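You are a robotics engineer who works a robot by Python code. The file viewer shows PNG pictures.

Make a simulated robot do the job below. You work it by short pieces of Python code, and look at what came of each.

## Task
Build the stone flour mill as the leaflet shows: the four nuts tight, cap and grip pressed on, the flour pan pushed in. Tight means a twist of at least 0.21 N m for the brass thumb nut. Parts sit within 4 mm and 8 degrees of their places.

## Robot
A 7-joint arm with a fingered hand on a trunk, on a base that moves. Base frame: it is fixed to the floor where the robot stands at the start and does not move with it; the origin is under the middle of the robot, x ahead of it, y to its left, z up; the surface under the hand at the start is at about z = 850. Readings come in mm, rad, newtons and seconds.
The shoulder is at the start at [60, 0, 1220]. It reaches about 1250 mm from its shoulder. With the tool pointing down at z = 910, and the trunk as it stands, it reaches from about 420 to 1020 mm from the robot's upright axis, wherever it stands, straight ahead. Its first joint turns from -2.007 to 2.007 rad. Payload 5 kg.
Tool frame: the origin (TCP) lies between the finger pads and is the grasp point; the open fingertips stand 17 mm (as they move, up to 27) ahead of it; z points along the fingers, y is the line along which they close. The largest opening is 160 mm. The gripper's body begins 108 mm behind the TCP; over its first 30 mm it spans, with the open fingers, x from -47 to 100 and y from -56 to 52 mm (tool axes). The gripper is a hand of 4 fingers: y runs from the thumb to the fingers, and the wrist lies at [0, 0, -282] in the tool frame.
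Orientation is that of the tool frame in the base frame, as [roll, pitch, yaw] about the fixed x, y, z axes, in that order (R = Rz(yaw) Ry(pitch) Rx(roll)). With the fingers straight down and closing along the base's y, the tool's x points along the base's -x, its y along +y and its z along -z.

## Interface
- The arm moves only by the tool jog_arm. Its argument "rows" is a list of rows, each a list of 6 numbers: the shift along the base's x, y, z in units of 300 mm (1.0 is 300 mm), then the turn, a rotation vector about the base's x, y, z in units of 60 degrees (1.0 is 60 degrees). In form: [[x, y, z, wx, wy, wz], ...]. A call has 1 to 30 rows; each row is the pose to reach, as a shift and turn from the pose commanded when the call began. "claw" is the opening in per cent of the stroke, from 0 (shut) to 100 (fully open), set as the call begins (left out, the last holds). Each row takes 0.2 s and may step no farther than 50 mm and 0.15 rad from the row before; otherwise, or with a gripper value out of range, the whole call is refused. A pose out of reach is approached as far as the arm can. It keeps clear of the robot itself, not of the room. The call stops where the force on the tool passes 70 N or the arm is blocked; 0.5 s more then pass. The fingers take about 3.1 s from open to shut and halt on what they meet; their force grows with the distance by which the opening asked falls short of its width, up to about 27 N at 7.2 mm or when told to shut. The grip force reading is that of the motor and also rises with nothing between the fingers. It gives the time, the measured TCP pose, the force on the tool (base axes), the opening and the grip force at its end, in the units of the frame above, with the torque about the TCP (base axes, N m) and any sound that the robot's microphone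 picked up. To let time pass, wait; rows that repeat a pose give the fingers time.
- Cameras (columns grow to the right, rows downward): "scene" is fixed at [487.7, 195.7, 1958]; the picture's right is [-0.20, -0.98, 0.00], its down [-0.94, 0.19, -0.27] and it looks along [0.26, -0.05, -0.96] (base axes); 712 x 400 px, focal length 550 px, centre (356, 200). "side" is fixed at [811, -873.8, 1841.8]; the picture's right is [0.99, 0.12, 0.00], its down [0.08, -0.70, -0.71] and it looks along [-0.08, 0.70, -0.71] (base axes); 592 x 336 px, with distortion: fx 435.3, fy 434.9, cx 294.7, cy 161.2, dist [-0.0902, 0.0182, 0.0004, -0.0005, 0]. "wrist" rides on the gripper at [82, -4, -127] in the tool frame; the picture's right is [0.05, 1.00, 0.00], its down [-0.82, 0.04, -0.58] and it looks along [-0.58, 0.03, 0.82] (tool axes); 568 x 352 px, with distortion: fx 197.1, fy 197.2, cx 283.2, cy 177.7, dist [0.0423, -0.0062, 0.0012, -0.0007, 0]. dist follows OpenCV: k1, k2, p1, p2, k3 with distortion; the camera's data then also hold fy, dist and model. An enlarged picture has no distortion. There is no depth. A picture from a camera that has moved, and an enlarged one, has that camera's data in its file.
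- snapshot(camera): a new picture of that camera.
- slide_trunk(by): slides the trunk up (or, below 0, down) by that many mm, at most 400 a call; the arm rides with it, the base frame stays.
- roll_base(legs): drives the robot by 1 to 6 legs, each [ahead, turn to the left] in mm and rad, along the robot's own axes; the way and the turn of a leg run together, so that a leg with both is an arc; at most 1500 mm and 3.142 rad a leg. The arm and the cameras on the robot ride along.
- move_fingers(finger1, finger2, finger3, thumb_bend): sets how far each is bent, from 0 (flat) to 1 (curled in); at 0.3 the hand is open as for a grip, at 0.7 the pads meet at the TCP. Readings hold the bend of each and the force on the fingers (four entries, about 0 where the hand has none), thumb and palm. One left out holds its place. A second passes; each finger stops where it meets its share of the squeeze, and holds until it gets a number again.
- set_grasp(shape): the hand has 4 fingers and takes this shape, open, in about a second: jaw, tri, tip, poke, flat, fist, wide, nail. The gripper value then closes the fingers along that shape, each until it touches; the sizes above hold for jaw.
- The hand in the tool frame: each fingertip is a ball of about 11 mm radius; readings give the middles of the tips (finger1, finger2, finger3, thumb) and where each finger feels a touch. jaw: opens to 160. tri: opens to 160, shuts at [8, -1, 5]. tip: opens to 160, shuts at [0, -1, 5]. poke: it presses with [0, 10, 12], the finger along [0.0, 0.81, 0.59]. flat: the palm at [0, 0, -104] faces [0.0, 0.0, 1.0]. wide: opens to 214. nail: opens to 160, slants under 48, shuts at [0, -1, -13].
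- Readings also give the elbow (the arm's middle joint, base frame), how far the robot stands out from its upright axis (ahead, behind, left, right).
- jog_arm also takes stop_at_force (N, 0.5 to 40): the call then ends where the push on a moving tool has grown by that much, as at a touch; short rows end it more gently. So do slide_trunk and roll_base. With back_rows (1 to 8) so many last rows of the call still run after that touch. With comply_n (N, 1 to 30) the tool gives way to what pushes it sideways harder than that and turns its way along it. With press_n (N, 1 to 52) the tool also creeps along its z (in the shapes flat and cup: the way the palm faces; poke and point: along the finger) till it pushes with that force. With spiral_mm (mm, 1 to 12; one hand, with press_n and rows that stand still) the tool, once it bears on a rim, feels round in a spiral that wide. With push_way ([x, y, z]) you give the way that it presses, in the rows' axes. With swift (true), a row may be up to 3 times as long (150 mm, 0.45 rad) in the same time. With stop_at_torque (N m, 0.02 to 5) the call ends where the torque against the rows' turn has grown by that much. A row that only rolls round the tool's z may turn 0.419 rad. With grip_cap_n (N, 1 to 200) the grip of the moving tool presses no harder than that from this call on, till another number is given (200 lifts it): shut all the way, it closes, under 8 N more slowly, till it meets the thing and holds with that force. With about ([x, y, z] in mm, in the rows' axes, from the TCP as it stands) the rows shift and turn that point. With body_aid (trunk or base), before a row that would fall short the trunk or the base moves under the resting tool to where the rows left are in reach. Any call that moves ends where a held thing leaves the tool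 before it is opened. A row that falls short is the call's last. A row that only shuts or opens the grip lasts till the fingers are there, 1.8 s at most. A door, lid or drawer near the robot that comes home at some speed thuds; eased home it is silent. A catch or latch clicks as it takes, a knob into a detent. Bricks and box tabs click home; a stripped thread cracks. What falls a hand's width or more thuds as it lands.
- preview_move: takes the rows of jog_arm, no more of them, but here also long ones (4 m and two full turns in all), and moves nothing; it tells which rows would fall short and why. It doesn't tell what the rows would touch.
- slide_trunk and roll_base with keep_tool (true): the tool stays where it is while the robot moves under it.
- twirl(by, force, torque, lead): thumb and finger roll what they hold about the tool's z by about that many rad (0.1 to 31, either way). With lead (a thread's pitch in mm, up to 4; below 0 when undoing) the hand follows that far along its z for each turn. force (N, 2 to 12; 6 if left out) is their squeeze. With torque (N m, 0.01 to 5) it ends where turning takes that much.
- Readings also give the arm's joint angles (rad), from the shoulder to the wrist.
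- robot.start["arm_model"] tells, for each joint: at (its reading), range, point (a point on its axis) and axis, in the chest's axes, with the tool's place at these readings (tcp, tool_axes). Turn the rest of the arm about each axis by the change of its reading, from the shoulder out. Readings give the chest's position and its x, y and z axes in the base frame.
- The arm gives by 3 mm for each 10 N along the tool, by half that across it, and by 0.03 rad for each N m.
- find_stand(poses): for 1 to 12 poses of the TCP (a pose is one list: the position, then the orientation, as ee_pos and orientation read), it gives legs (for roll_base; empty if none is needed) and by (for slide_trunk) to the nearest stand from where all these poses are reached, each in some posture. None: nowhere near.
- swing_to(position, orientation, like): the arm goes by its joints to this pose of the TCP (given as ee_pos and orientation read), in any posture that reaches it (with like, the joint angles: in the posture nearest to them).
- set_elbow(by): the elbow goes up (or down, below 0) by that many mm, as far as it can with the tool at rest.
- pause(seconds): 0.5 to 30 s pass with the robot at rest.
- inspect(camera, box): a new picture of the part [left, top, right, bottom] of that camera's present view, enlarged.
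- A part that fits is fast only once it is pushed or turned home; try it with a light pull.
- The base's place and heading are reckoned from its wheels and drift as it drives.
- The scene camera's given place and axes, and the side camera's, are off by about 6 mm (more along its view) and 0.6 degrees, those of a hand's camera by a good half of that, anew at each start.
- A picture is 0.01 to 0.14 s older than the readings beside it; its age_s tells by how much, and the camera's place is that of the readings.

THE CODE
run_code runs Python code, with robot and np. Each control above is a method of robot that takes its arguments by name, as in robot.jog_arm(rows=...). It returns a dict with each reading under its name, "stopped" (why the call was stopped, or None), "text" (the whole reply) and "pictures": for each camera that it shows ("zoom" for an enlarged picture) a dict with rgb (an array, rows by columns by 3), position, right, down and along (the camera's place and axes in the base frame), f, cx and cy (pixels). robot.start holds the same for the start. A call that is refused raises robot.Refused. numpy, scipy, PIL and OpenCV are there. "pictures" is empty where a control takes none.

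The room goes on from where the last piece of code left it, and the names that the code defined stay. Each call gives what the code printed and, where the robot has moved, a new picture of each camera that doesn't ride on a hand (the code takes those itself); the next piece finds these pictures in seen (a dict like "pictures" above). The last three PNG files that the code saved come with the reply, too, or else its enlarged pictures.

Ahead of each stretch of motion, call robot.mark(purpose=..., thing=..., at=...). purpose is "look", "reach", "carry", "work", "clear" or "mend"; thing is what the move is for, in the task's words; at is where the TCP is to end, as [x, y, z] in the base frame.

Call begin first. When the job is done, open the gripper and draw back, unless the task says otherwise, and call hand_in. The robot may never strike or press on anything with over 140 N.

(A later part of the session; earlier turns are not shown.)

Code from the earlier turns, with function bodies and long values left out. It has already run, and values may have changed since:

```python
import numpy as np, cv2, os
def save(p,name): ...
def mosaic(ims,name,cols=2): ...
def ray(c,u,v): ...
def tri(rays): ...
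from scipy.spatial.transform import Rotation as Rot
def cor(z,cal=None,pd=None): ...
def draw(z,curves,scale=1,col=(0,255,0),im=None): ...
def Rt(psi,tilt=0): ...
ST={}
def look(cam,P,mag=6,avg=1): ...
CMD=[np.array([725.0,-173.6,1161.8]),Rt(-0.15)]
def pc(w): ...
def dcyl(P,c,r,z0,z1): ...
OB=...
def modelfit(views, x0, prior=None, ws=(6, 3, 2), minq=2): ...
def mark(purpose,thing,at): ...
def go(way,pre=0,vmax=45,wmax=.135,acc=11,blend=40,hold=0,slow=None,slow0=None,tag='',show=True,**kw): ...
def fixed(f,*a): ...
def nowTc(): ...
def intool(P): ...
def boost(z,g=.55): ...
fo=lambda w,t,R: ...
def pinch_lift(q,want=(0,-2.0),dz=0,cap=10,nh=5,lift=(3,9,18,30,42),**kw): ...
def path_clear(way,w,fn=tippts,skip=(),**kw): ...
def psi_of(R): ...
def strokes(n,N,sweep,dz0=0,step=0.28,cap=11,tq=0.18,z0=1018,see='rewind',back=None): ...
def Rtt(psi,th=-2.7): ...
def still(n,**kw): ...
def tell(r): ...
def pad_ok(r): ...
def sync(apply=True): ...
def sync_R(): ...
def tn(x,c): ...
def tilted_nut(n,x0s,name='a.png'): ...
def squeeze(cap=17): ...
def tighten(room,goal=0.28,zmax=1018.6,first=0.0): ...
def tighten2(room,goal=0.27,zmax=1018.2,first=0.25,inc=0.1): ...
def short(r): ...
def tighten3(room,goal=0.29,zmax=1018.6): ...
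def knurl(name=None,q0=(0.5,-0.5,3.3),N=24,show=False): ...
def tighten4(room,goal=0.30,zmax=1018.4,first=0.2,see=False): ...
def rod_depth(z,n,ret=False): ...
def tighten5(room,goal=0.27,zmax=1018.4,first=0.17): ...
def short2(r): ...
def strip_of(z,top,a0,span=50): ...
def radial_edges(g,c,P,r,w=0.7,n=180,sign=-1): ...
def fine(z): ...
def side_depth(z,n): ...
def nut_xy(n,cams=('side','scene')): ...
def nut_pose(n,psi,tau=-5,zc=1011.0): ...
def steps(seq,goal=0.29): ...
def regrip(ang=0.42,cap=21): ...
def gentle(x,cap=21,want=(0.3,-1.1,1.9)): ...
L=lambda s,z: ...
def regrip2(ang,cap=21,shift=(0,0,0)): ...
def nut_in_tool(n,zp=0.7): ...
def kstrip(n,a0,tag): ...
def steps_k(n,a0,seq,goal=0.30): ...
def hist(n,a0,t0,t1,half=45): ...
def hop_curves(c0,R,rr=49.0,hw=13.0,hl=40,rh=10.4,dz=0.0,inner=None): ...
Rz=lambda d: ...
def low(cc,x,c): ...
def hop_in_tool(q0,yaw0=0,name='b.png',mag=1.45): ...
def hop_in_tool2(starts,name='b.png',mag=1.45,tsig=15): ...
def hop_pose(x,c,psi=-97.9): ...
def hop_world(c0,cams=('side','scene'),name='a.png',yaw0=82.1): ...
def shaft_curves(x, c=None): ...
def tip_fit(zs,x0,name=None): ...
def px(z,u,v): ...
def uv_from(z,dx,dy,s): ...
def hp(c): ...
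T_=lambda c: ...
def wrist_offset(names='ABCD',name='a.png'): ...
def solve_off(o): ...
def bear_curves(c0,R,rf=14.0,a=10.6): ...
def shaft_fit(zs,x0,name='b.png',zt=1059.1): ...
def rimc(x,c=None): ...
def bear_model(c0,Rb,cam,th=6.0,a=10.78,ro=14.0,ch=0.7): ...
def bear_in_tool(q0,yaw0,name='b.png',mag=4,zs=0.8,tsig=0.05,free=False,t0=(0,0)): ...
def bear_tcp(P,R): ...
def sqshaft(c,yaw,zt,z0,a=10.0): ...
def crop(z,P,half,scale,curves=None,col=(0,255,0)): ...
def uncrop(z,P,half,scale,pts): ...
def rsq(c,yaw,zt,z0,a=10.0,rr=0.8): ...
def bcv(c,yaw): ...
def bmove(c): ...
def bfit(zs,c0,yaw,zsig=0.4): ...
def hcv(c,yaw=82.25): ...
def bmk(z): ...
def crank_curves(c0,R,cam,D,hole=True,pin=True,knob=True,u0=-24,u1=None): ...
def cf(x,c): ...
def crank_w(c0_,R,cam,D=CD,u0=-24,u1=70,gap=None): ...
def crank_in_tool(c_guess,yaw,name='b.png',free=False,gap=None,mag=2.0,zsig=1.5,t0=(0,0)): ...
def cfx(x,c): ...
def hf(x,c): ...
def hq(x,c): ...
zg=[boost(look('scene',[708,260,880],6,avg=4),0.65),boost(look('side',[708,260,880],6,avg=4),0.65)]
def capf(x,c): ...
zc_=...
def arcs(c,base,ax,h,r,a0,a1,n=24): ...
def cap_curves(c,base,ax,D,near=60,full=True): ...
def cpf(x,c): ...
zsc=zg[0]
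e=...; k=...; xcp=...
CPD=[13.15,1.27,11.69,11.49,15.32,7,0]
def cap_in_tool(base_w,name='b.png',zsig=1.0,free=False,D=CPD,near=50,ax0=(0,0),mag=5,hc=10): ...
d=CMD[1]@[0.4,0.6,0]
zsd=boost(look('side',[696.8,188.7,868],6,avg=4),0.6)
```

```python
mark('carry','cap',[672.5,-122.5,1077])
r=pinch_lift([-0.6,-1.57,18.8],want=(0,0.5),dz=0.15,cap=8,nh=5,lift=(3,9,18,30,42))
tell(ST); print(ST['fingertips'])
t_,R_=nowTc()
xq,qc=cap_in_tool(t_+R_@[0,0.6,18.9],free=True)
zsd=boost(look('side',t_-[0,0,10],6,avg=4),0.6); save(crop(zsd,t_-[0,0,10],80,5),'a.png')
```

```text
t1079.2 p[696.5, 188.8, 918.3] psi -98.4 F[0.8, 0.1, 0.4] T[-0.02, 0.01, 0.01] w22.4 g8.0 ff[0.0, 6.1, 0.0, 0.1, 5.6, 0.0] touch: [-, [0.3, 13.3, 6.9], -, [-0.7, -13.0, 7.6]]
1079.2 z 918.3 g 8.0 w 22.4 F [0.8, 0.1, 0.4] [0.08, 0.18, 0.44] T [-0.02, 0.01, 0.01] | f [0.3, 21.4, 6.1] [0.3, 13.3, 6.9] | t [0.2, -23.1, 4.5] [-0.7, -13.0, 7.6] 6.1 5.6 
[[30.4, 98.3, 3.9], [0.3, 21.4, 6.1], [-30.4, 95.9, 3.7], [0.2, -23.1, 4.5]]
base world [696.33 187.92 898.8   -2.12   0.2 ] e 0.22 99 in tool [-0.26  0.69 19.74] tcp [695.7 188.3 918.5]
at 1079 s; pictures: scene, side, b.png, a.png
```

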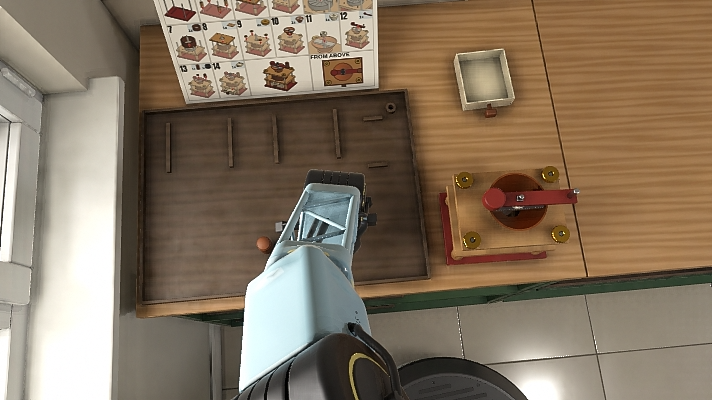

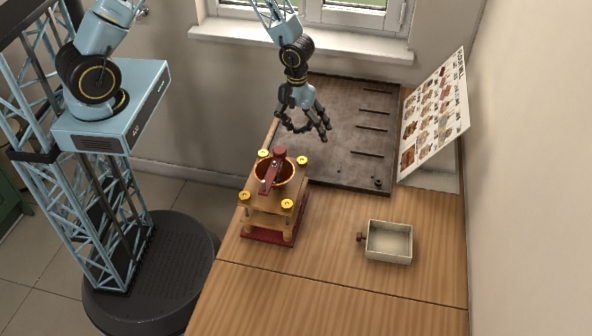

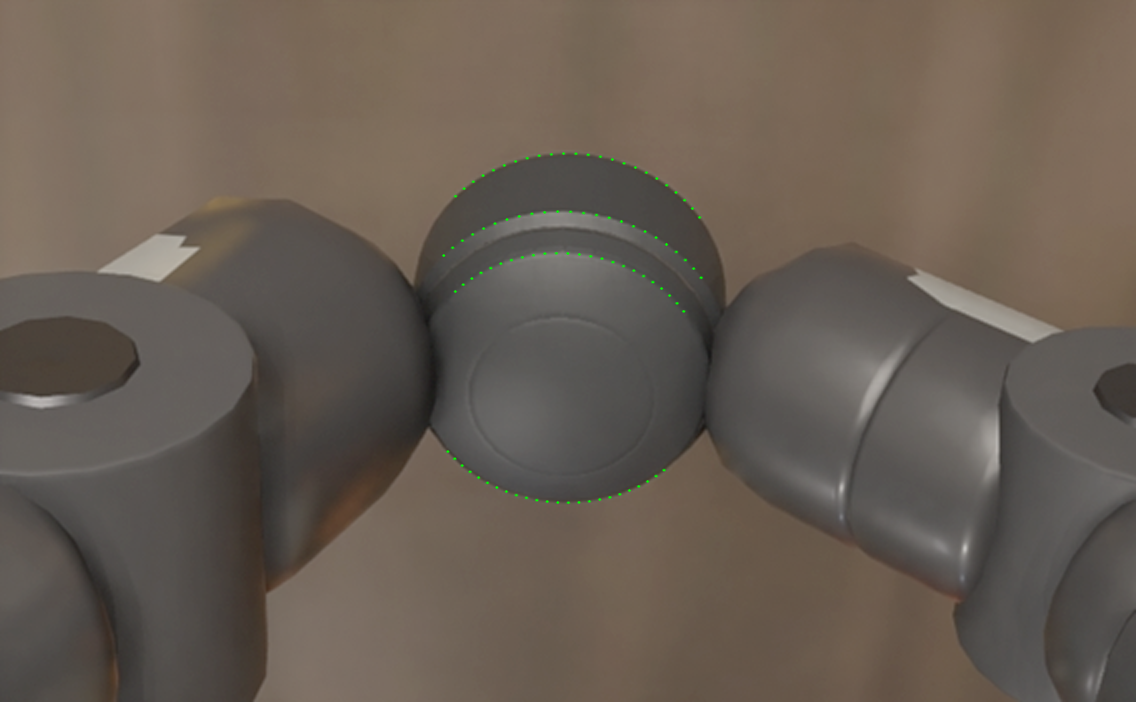

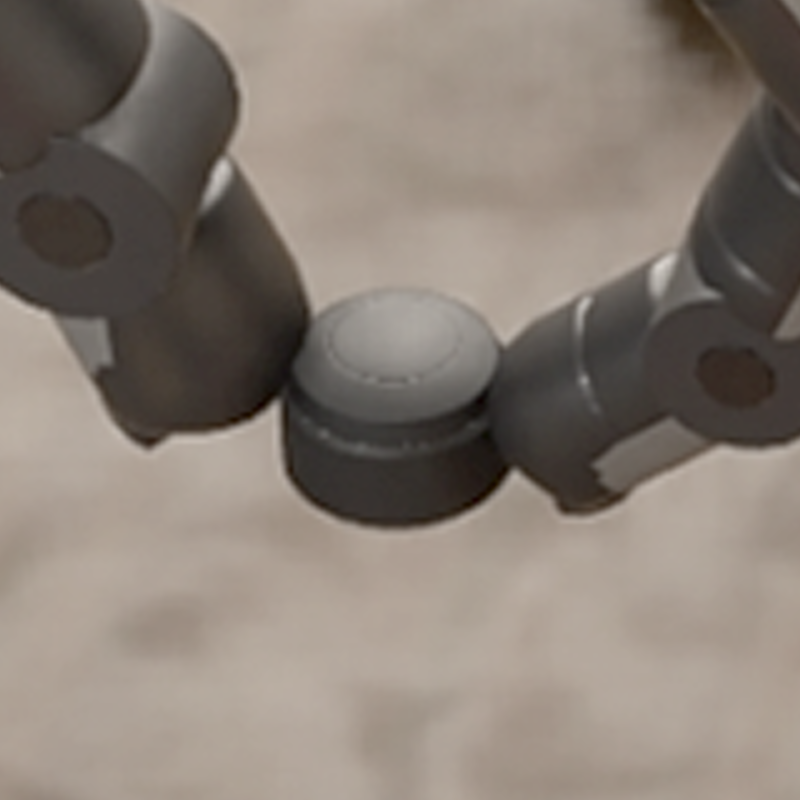

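```python
def tipfit(P,r,name=None,rt=None):
    zs_=[boost(look('scene',P,6,avg=4),0.7),boost(look('side',P,6,avg=4),0.7)]
    rt=rt or r-1.2
    def f(x,c): return [arcs(c,x[:3],[0,0,1],0,x[3],0,345,24)] if c['cam']=='scene' else [arcs(c,x[:3],[0,0,1],0,x[3],0,345,24)]
    x,e,k=modelfit([(z,f) for z in zs_],[*P,rt],lambda y:[(y[3]-rt)/0.3],ws=(4,3,2)); print('tip',np.round(x,2),e,k)
    return x,[crop(z,x[:3],40,7,f(x,cor(z))) for z in zs_]
xt,i1=tipfit([672.9,-122.3,1069.6],4.0)
xp,i2=tipfit([660.2,-206.8,1087.3],5.0)
mosaic(i1+i2,'a.png')
```

```text
tip [ 673.62 -121.65 1068.69    2.95] 0.3141614363207153 41
tip [ 660.91 -206.84 1088.86    3.86] 0.33569774071966063 47
at 1079 s; pictures: a.png
```

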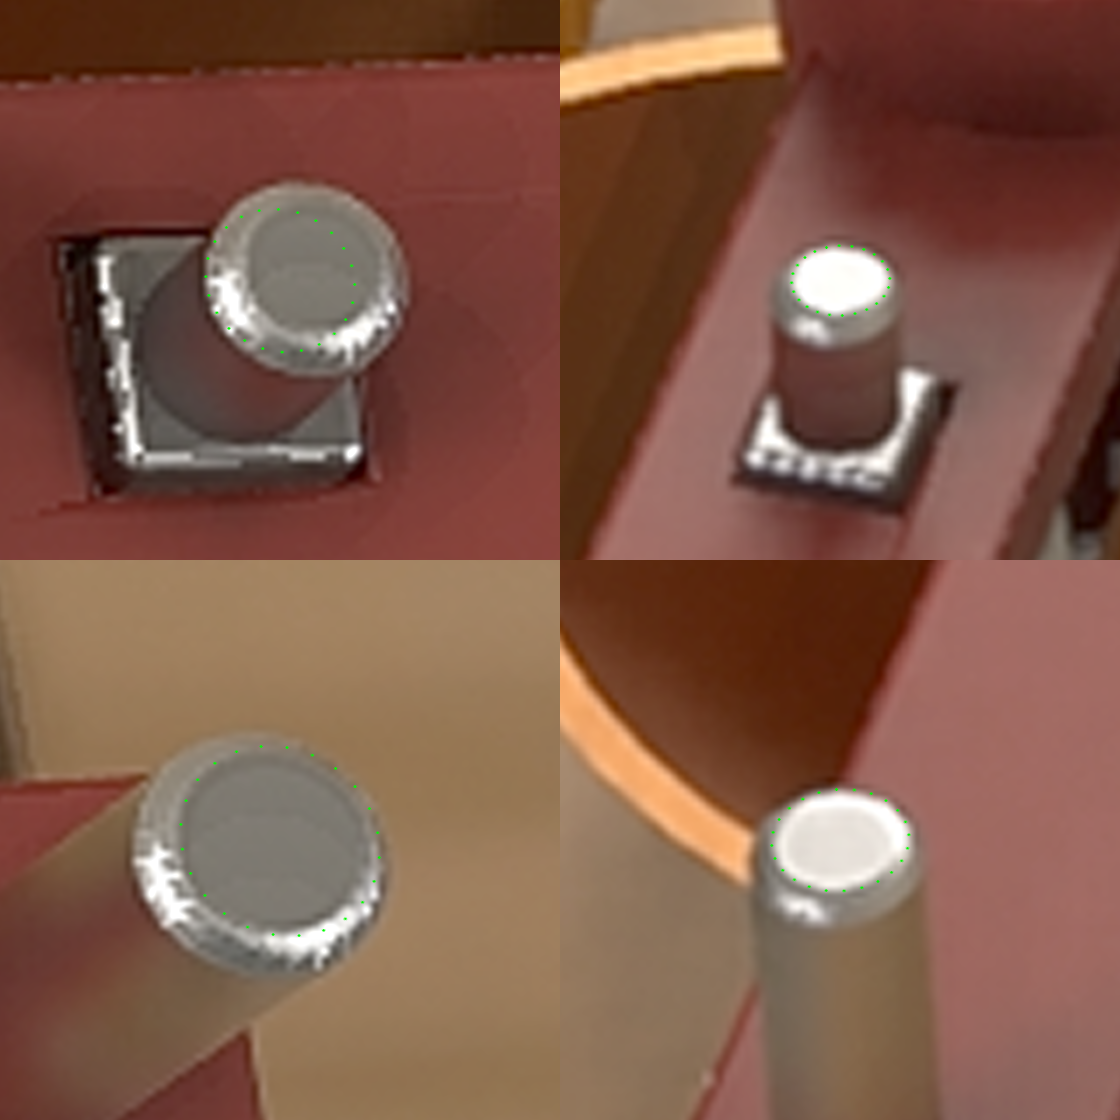

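```python
def pick2(Pl,Pc,ps,pd_,half=40,sc=7):
    zs_=[look('scene',Pl,6),look('side',Pl,6)]
    rs=[ray(cor(z),*uncrop(z,Pc,half,sc,[p])[0]) for z,p in zip(zs_,(ps,pd_))]
    return tri(rs)
TIP,res=pick2([672.9,-122.3,1069.6],xt[:3],(313,272),(281,279)); print(TIP,res)
PIN,res=pick2([660.2,-206.8,1087.3],xp[:3],(274,280),(283,279)); print(PIN,res)
qc=np.array([0,0.7,19.3])
Rh_=Rt(-98.6)
ph=np.array([TIP[0],TIP[1],TIP[2]+5.0])-Rh_@qc+[0.6,0,0.3]
way=[(np.array([694,170,1080]),Rh_),(np.array([682,40,1122]),Rh_),(ph+[0,12,24],Rh_),(ph,Rh_)]
path_clear(way,24,vmax=40,acc=8,blend=50); print(ph)
```

```text
[ 673.65 -122.62 1069.71] [np.float64(0.19756679993680198), np.float64(0.19756679993680976)]
[ 661.03 -206.68 1088.74] [np.float64(0.0328280111166731), np.float64(0.032828011116764574)]
15 {'knob': (24.8, 1, [674.0, -123.0, 1094.0]), 'shaft': (12.0, 0, [674.0, -123.0, 1094.0]), 'crank': (20.8, 1, [674.0, -123.0, 1094.0])}
[ 673.56 -122.51 1094.31]
at 1079 s; pictures: 2610_zoom.png, 2611_zoom.png, 2612_zoom.png
```

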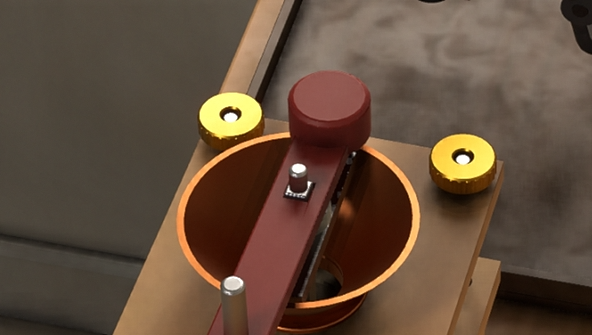

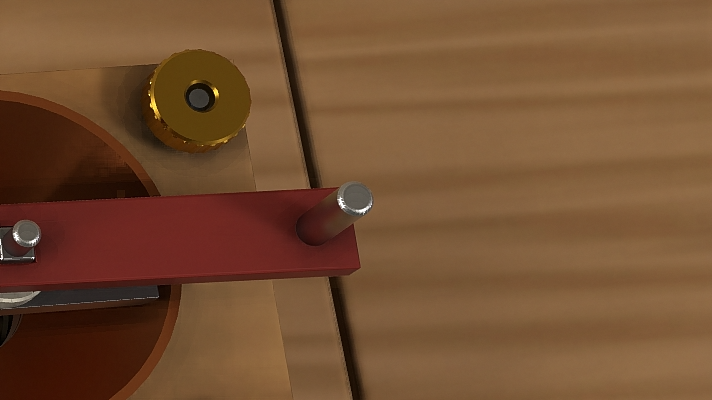

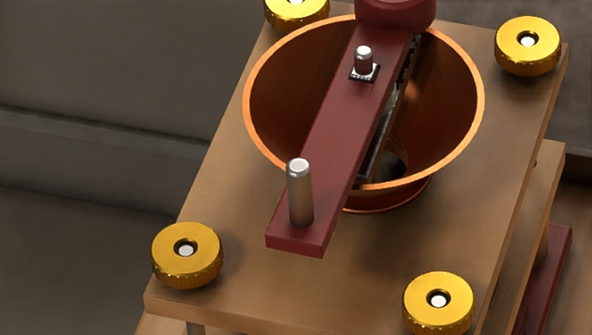

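```python
mark('carry','cap',[673,-122.5,1078])
r=go(way,vmax=40,acc=8,blend=50,hold=2)
tell(ST)
t_,R_=nowTc()
xq,qc1=cap_in_tool(t_+R_@qc,free=True,mag=4)
zs2=[boost(look('scene',[673,-122.5,1075],6,avg=4),0.6),boost(look('side',[673,-122.5,1075],6,avg=4),0.6)]
def cpw(x,c): return cap_curves(c,x[:3],[np.tan(np.radians(x[3])),np.tan(np.radians(x[4])),1],CPD,near=50)
xcw,e,k=modelfit([(z,cpw) for z in zs2],[673.6,-122.6,1074.8,-1,0],lambda y:np.r_[(y[2]-1074.8)/1.5,(y[3:5]-[-1,0])/2],ws=(6,4,3,2)); print(np.round(xcw,2),e,k)
mosaic([crop(z,[673,-122.5,1075],h,s,cpw(xcw,cor(z))) for z,h,s in zip(zs2,(90,75),(4,4.8))],'a.png')
```

```text
t1082.6 p[672.5, -123.2, 1091.8] psi -98.4 F[0.05, -0.27, -0.24] T[0.03, 0.03, -0.02] w22.3 g7.8 ff[0.0, 6.0, 0.0, 0.0, 5.5, 0.1] err[-1.1 -0.7 -2.5] [0.01 0.03 0.25] touch: [-, [1.4, 12.8, 6.9], -, [0.5, -12.9, 8.6]]
1082.6 z 1091.8 g 7.8 w 22.3 F [0.0, -0.1, 0.5] [0.05, -0.27, -0.24] T [0.03, 0.03, -0.02] | f [0.3, 21.4, 6.1] [1.4, 12.8, 6.9] | t [0.2, -23.1, 4.5] [0.5, -12.9, 8.6] 6.0 5.5 
base world [ 673.47 -123.93 1072.37   -2.2     0.29] e 0.23 95 in tool [-0.18  0.8  19.89] tcp [ 672.7 -123.6 1092.3]
[ 673.49 -123.89 1075.07   -2.51    0.65] 0.29803567337436343 169
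at 1083 s; pictures: scene, side, b.png, a.png
```

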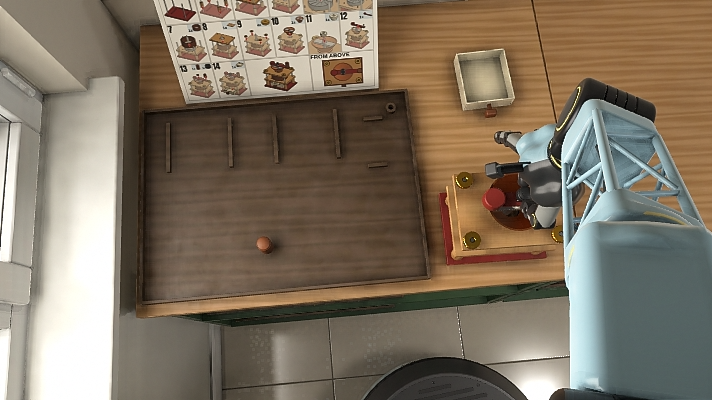

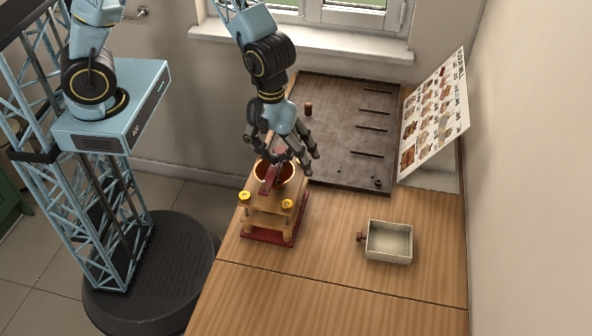

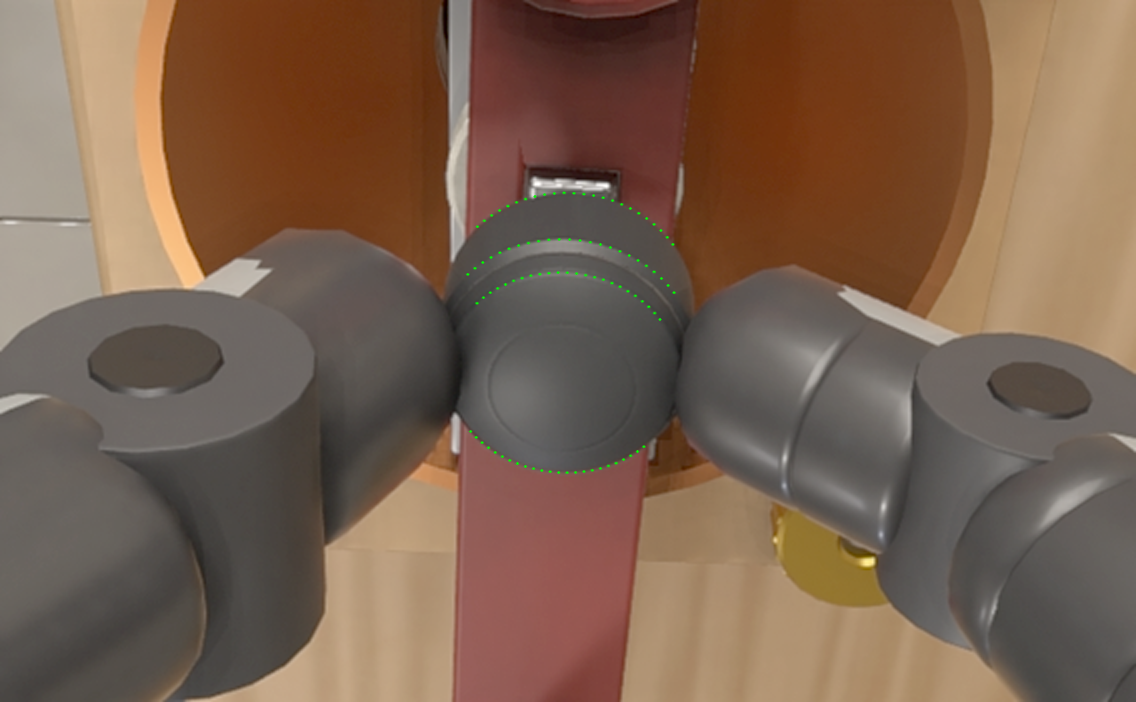

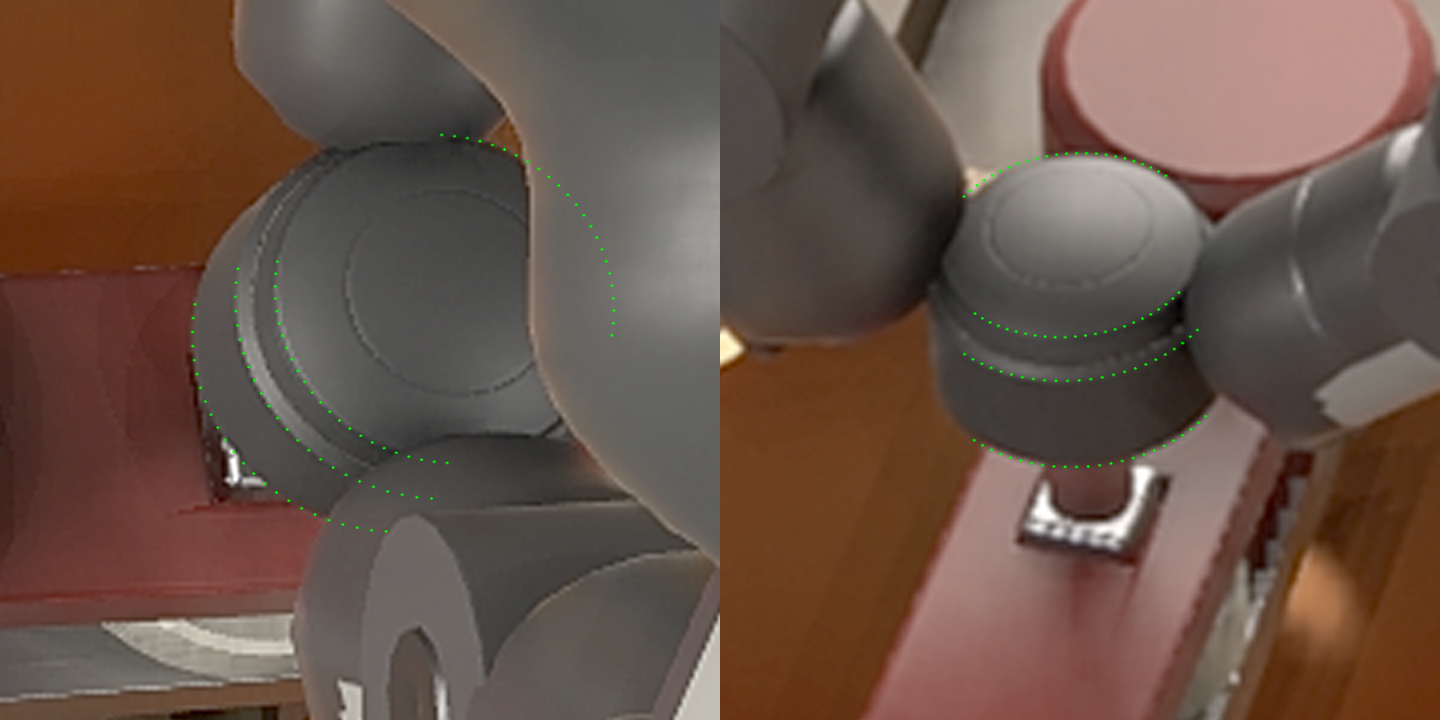

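```python
P0=CMD[0].copy(); R0=CMD[1].copy(); R1=Rot.from_euler('y',2.8,degrees=True).as_matrix()@R0
dp=(R0-R1)@qc+[0.0,1.2,0]
r=go([(P0+dp+[0,0,-1.5],R1),(P0+dp+[0,0,-17],R1)],vmax=1.6,acc=1.5,blend=0.3,wmax=0.03,hold=1,stop_at_force=3)
tell(ST); print(CMD[0]-P0-dp)
def capshow(zg_,name='a.png',x0=None):
    zs2=[boost(look('scene',[673,-122.5,1072],6,avg=4),0.6),boost(look('side',[673,-122.5,1072],6,avg=4),0.6)]
    best=None
    for dz in(-3,-1.5,0,1.5,3):
        x,e,k=modelfit([(z,cpw) for z in zs2],[673.6,-122.6,zg_+dz,0.5,0],lambda y:np.r_[(y[3:5]-[0.5,0])/3],ws=(5,3,2))
        if best is None or k/(e+.3)>best[2]/(best[1]+.3): best=(x,e,k)
    x,e,k=best; print('cap base',np.round(x,2),'e %.2f'%e,k)
    zw=boost(look('wrist',[673,-122.5,1070],4,avg=3),0.6)
    mosaic([crop(z,[673,-122.5,1070],h,s,cpw(x,cor(z))) for z,h,s in zip(zs2,(100,75),(3,4))]+[crop(zw,[673,-122.5,1070],150,2)],name,cols=3)
    return x
xcw=capshow(1075+(CMD[0]-P0-dp)[2])
```

```text
t1085.4 p[675.2, -121.2, 1078.2] psi -98.0 F[0.2, 0.0, 0.1] T[-0.05, 0.0, -0.01] w22.3 g8.2 ff[0.0, 6.0, 0.0, 0.0, 5.6, 0.1] err[0.7 0.1 0.9] [0.16 0.17 0.58] touch: [-, [1.1, 13.0, 6.9], -, [-1.3, -12.4, 7.6]]
1085.4 z 1078.2 g 8.2 w 22.3 F [0.2, 0.0, 0.1] [0.05, -0.27, -0.24] T [-0.05, 0.0, -0.01] | f [0.3, 21.4, 6.1] [1.1, 13.0, 6.9] | t [0.2, -23.1, 4.5] [-1.3, -12.4, 7.6] 6.0 5.6 
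[ -0.   0. -17.]
cap base [ 673.45 -122.33 1059.54    0.34    1.57] e 0.24 170
at 1085 s; pictures: scene, side, a.png
```

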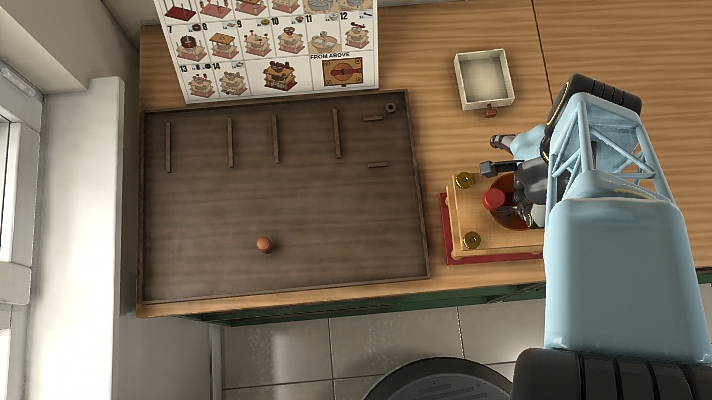

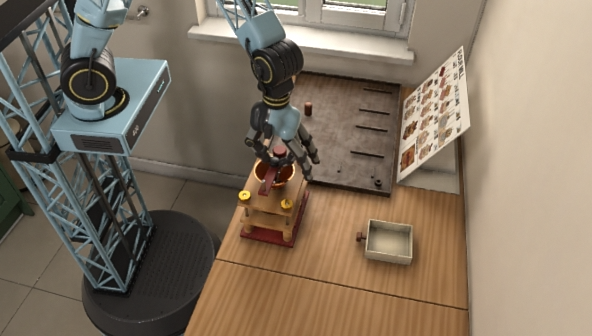

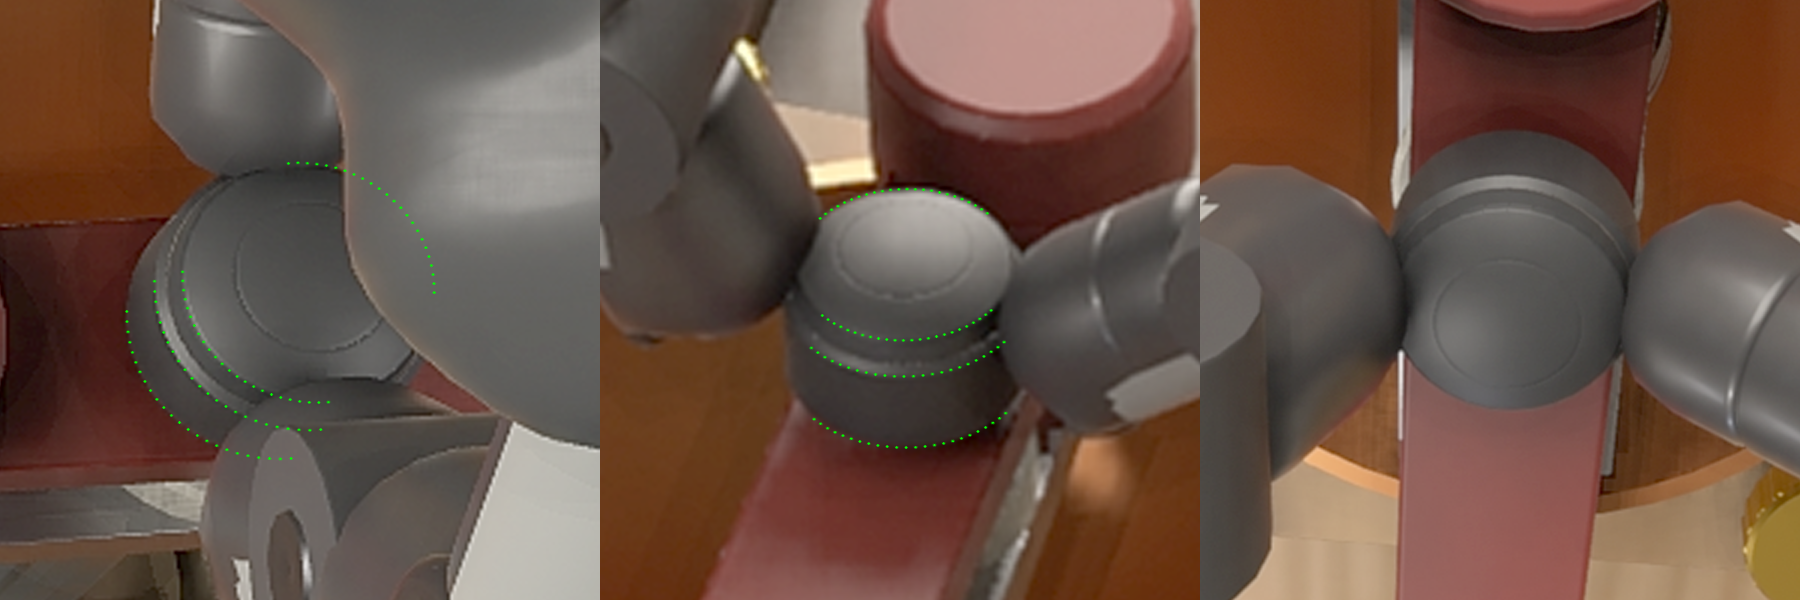

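```python
mark('work','cap',CMD[0]+[0,0,-4])
P0=CMD[0].copy()
r=go([(P0+[0,0,-8],CMD[1].copy())],pre=1,vmax=0.8,acc=0.8,hold=0,stop_at_force=10,grip_cap_n=12)
tell(ST); print(CMD[0]-P0); print(r['text'] if isinstance(r,dict) else ST['text'])
xcw=capshow(1058.5)
```

```text
t1088.1 p[675.3, -122.7, 1077.0] psi -98.0 F[0.1, -0.1, 2.8] T[0.04, 0.03, -0.02] w21.4 g11.8 ff[0.1, 9.9, 0.0, 0.0, 10.0, 0.1] err[ 0.8 -1.4  7.7] [0.16 0.17 0.58] STOP: stopped in row 11: the force on the tool changed by as much as was asked; the commanded pose now lies on the row's line, as far along as the tool got touch: [-, [1.5, 11.3, 7.3], -, [-2.6, -13.2, 8.5]] | heard: snap | stopped in row 11: the force on the tool changed by as much as was asked; the commanded pose now lies on the row's line, as far along as the tool got
1088.1 z 1077.0 g 11.8 w 21.4 F [0.1, -0.1, 2.8] [0.05, -0.27, -0.24] T [0.04, 0.03, -0.02] | f [0.6, 19.8, 6.0] [1.5, 11.3, 7.3] | t [-0.2, -22.1, 2.7] [-2.6, -13.2, 8.5] 9.9 10.0 stopped in row 11: the force on the tool changed by as much as was asked; the commanded pose now lies on the row's line, as far along as the tool got
[ 0.8  -1.39 -0.32]
clock: 1088.1
ee_pos: [675.3, -122.7, 1077.0]
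orientation: [-3.09, 0.005, 1.431]
wrist_force: [0.1, -0.1, 2.8]
ft_torque: [0.04, 0.03, -0.02]
grip_width: 21.4
grip_force: 11.8
shape: tip
bend: [0.27, 0.65, 0.26, 0.65]
finger forces: [0.1, 9.9, 0.0, 0.0, 10.0, 0.1]
fingertips: [[30.5, 94.5, 4.2], [0.6, 19.8, 6.0], [-30.0, 95.3, 4.2], [-0.2, -22.1, 2.7]]
touch: [-, [1.5, 11.3, 7.3], -, [-2.6, -13.2, 8.5]]
joint angles: [-0.471, 0.456, -0.843, 2.107, 0.442, 0.824, -0.506]
elbow: [404.2, 81.4, 1656.5]
joints allow a turn about the tool's z of: [4.189, -4.014]
trunk travel left (down, up): [-577.0, 413.0]
robot x, y, heading: [108.4, -0.7, -0.007]
stands out: [677.0, 310.0, 350.0, 350.0]
chest position: [110.9, -0.9, 1221.7]
chest axes: [[1.0, -0.0012, 0.0], [0.0012, 1.0, -0.0001], [0.0, 0.0001, 1.0]]
heard: snap
stopped in row 11: the force on the tool changed by as much as was asked; the commanded pose now lies on the row's line, as far along as the tool got
cap base [ 673.65 -122.7  1058.16   -0.01    0.54] e 0.24 157
at 1088 s; pictures: scene, side, a.png
```

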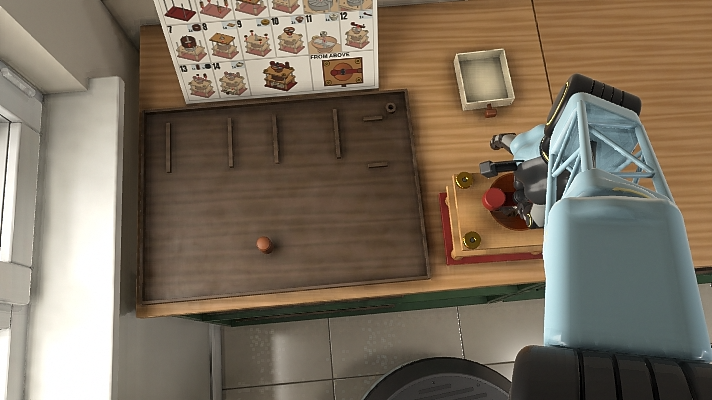

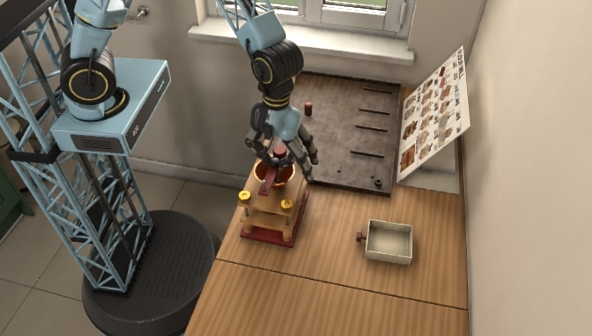

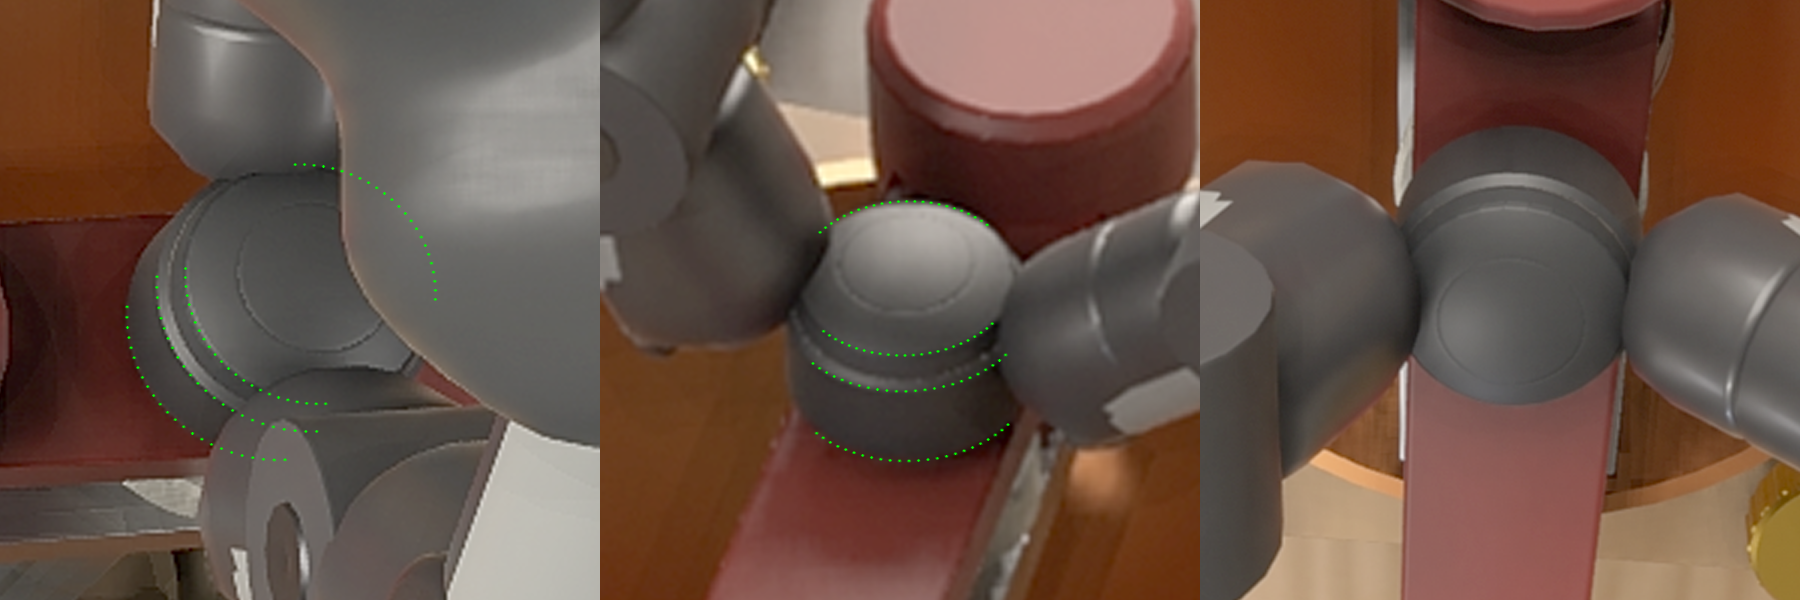

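```python
P0=CMD[0].copy(); print(P0)
r=go([(P0+[0,0,3.2],CMD[1].copy())],vmax=1.1,acc=1.1,hold=4,stop_at_force=6.5)
tell(ST); print(CMD[0]-P0)
xcw=capshow(1059)
```

```text
[ 675.3 -122.7 1077. ]
 t1089.8 p[675.3, -120.8, 1079.3] psi -98.0 F[0.39, -0.95, -2.15] T[-0.02, -0.02, -0.02] w19.7 g11.7 ff[0.0, 8.7, 0.0, 0.1, 8.0, 0.0] err[ 0.   1.9 -0.9] [0.16 0.17 0.58] touch: [-, [1.2, 11.0, 8.1], -, [-1.5, -12.3, 7.3]]
1089.8 z 1079.3 g 11.7 w 19.7 F [-0.1, -1.0, -2.0] [0.39, -0.95, -2.15] T [-0.02, -0.02, -0.02] | f [0.6, 19.8, 6.0] [1.2, 11.0, 8.1] | t [0.2, -21.4, 2.6] [-1.5, -12.3, 7.3] 8.7 8.0 
[0.  0.  3.2]
cap base [ 673.23 -122.46 1058.29   -0.34    0.68] e 0.25 152
at 1090 s; pictures: scene, side, a.png
```

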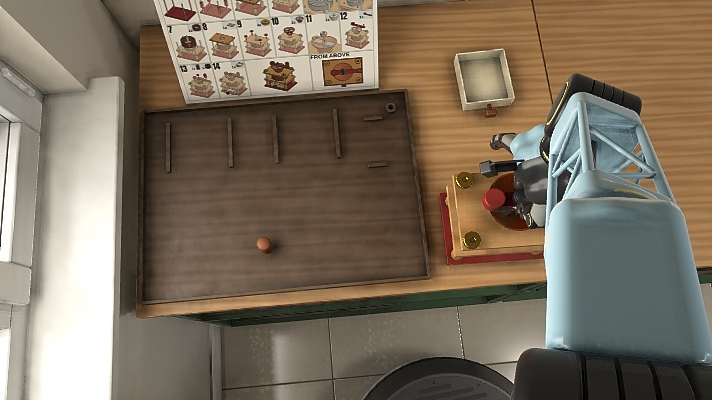

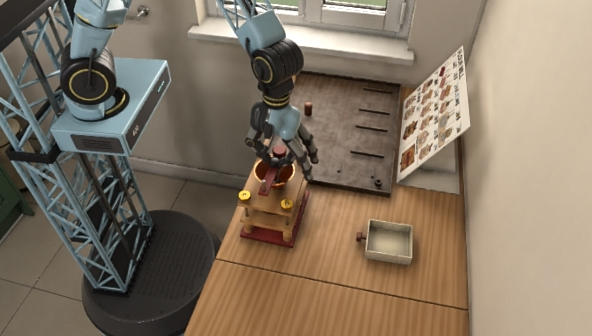

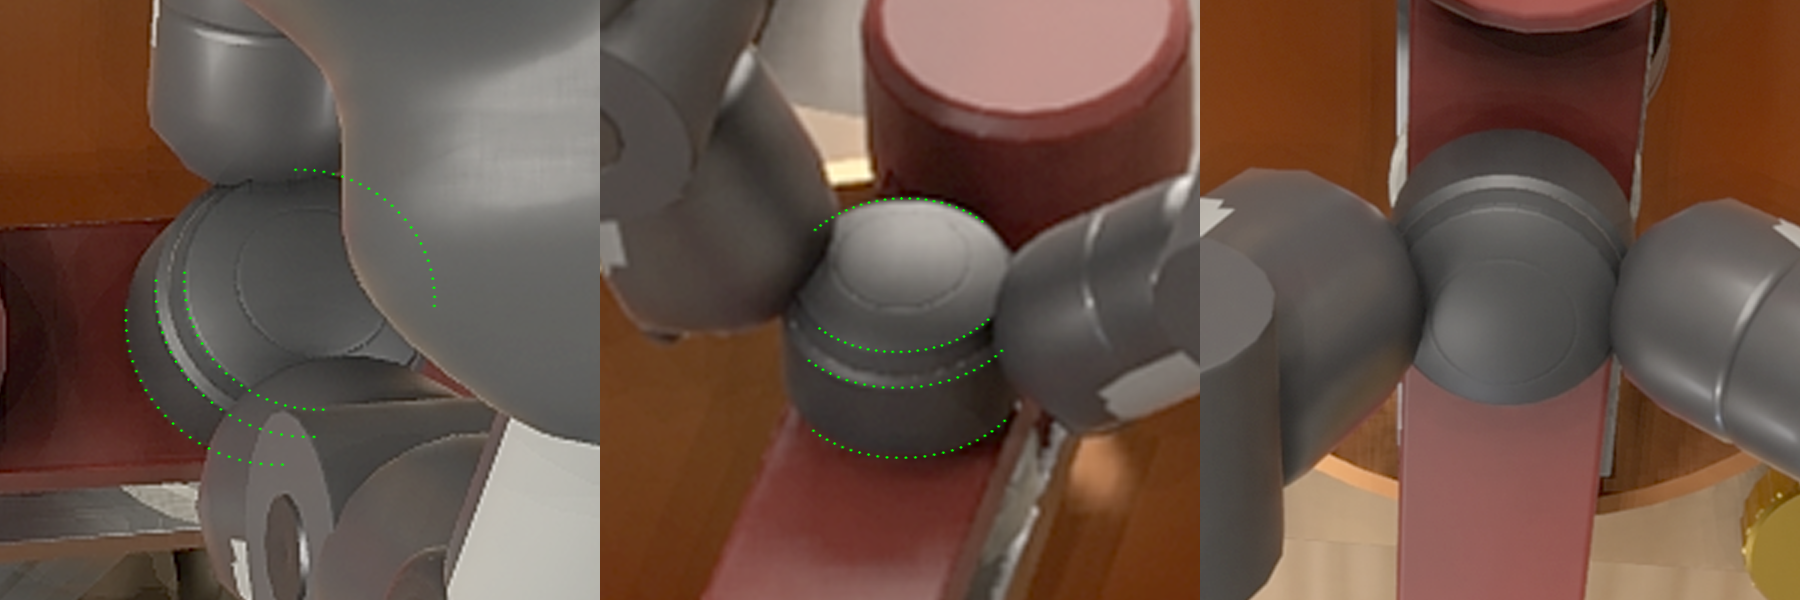

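```python
zg2=[boost(look('scene',[720,333,882],6,avg=4),0.65),boost(look('side',[720,333,882],6,avg=4),0.65)]
def gpf(x,c): return cap_curves(c,[x[0],x[1],858.3],[0,0,1],[x[2],x[3],x[4],x[5],x[6],7,0])
best=None
for h in (38,40,42,44):
  for dx in (-1,1):
    x,e,k=modelfit([(z,gpf) for z in zg2],[720+dx,333,14,1.5,h,12.4,h+3.6],lambda y:[(y[3]-1.3)/0.4],ws=(6,4,3,2))
    if best is None or k/(e+.3)>best[2]/(best[1]+.3): best=(x,e,k)
xg,e,k=best; print(np.round(xg,2),e,k)
mosaic([crop(z,[720,333,882],h,s,gpf(xg,cor(z))) for z,h,s in zip(zg2,(75,60),(5,6.25))],'a.png')
```

```text
[720.01 334.24  14.24   1.29  41.44  12.65  44.99] 0.290876629782056 181
at 1090 s; pictures: a.png
```

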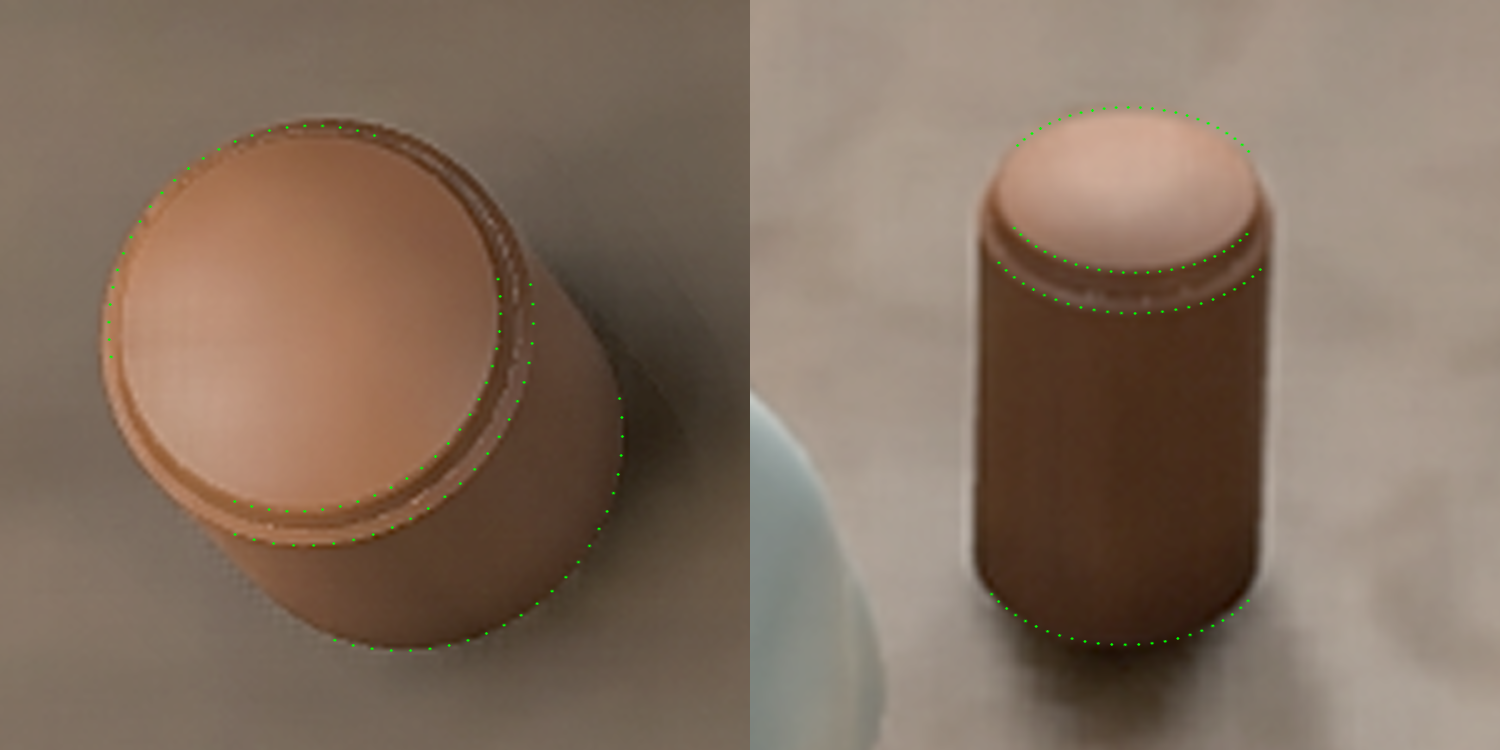

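```python
GD=[14.15,1.29,41.44,12.5,45.0,7,0]
OB.pop('cap',None)
OB['capOn']=fixed(dcyl,np.array([673.4,-122.5]),13.2,1058,1076)
OB['grip']=fixed(dcyl,xg[:2].copy(),14.2,858,905.5)
Rg=Rt(-98.6)
tg=np.array([xg[0],xg[1],858.3+33.2])-Rg@[0,0.6,0]
P0=CMD[0].copy(); R0=CMD[1].copy()
mark('clear','cap',P0+[0,0,40])
r=go([(P0+[0,-0.5,-1.0],R0)],vmax=0.6,acc=0.6,hold=1,claw=pc(44),show=False); tell(ST)
way=[(P0+[0,0,42],R0),(np.array([700,120,1120]),Rg),(tg+[0,-15,150],Rg),(tg+[0,0,70],Rg),(tg+[0,0,14],Rg)]
path_clear(way,44,vmax=42,acc=8,blend=[15,60,60,20])
```

```text
1091.8 z 1077.8 g 0.0 w 42.6 F [0.0, -1.0, -0.7] [0.39, -0.95, -2.15] T [-0.01, -0.01, 0.01] | f [0.2, 32.2, 5.5] [1.2, 11.0, 8.1] | t [0.0, -32.9, 3.7] [-1.5, -12.3, 7.3] 0.0 0.1 
19 {'shaft': (15.2, 0, [675.0, -123.0, 1088.0]), 'hopper': (25.6, 1, [675.0, -123.0, 1088.0]), 'crank': (19.8, 1, [675.0, -123.0, 1088.0]), 'knob': (27.4, 0, [675.0, -123.0, 1088.0]), 'capOn': (8.9, 1, [675.0, -123.0, 1088.0]), 'grip': (5.3, 1, [719.0, 334.0, 906.0])}
at 1092 s; pictures: scene, side
```

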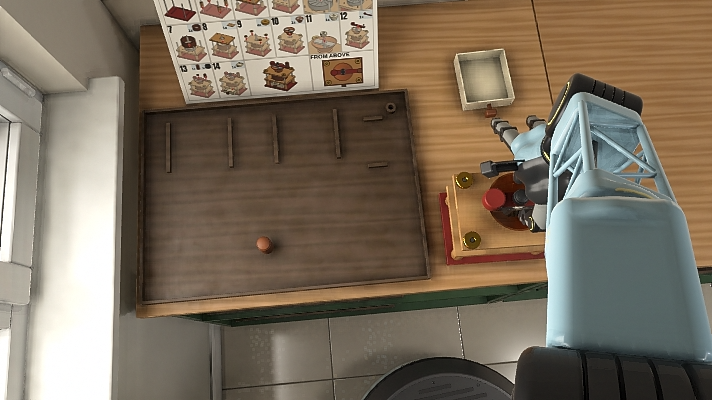

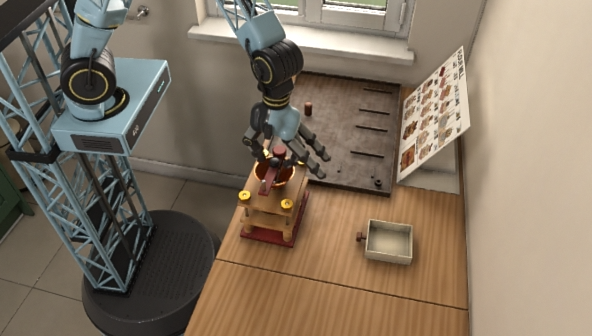

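```python
way[-1]=(tg+[0,0,18],Rg)
mark('reach','grip',tg)
r=go(way,vmax=42,acc=8,blend=[15,60,60,20],hold=1,claw=pc(47))
tell(ST)
xq,qg=cap_in_tool([xg[0],xg[1],858.3],D=GD,mag=3.5,hc=25)
zsd=boost(look('side',[720,334,890],6,avg=3),0.6); save(crop(zsd,[720,334,890],90,5),'a.png')
```

```text
t1096.2 p[719.2, 335.7, 907.0] psi -98.2 F[0.4, 0.3, -0.8] T[0.03, -0.01, 0.08] w46.2 g0.1 ff[0.0, 0.0, 0.1, 0.1, 0.1, 0.0] err[-0.2  1.4 -2.5] [0.18 0.01 0.42] 
1096.2 z 907.0 g 0.1 w 46.2 F [0.4, 0.3, -0.8] [0.39, -0.95, -2.15] T [0.03, -0.01, 0.08] | f [1.0, 34.4, 7.5] [1.2, 11.0, 8.1] | t [0.1, -36.1, 4.6] [-1.5, -12.3, 7.3] 0.0 0.1 
base world [719.58 334.31 856.72   0.01  -0.28] e 0.25 99 in tool [-1.21  1.09 50.43] tcp [718.7 335.6 907.2]
at 1096 s; pictures: scene, side, b.png, a.png
```

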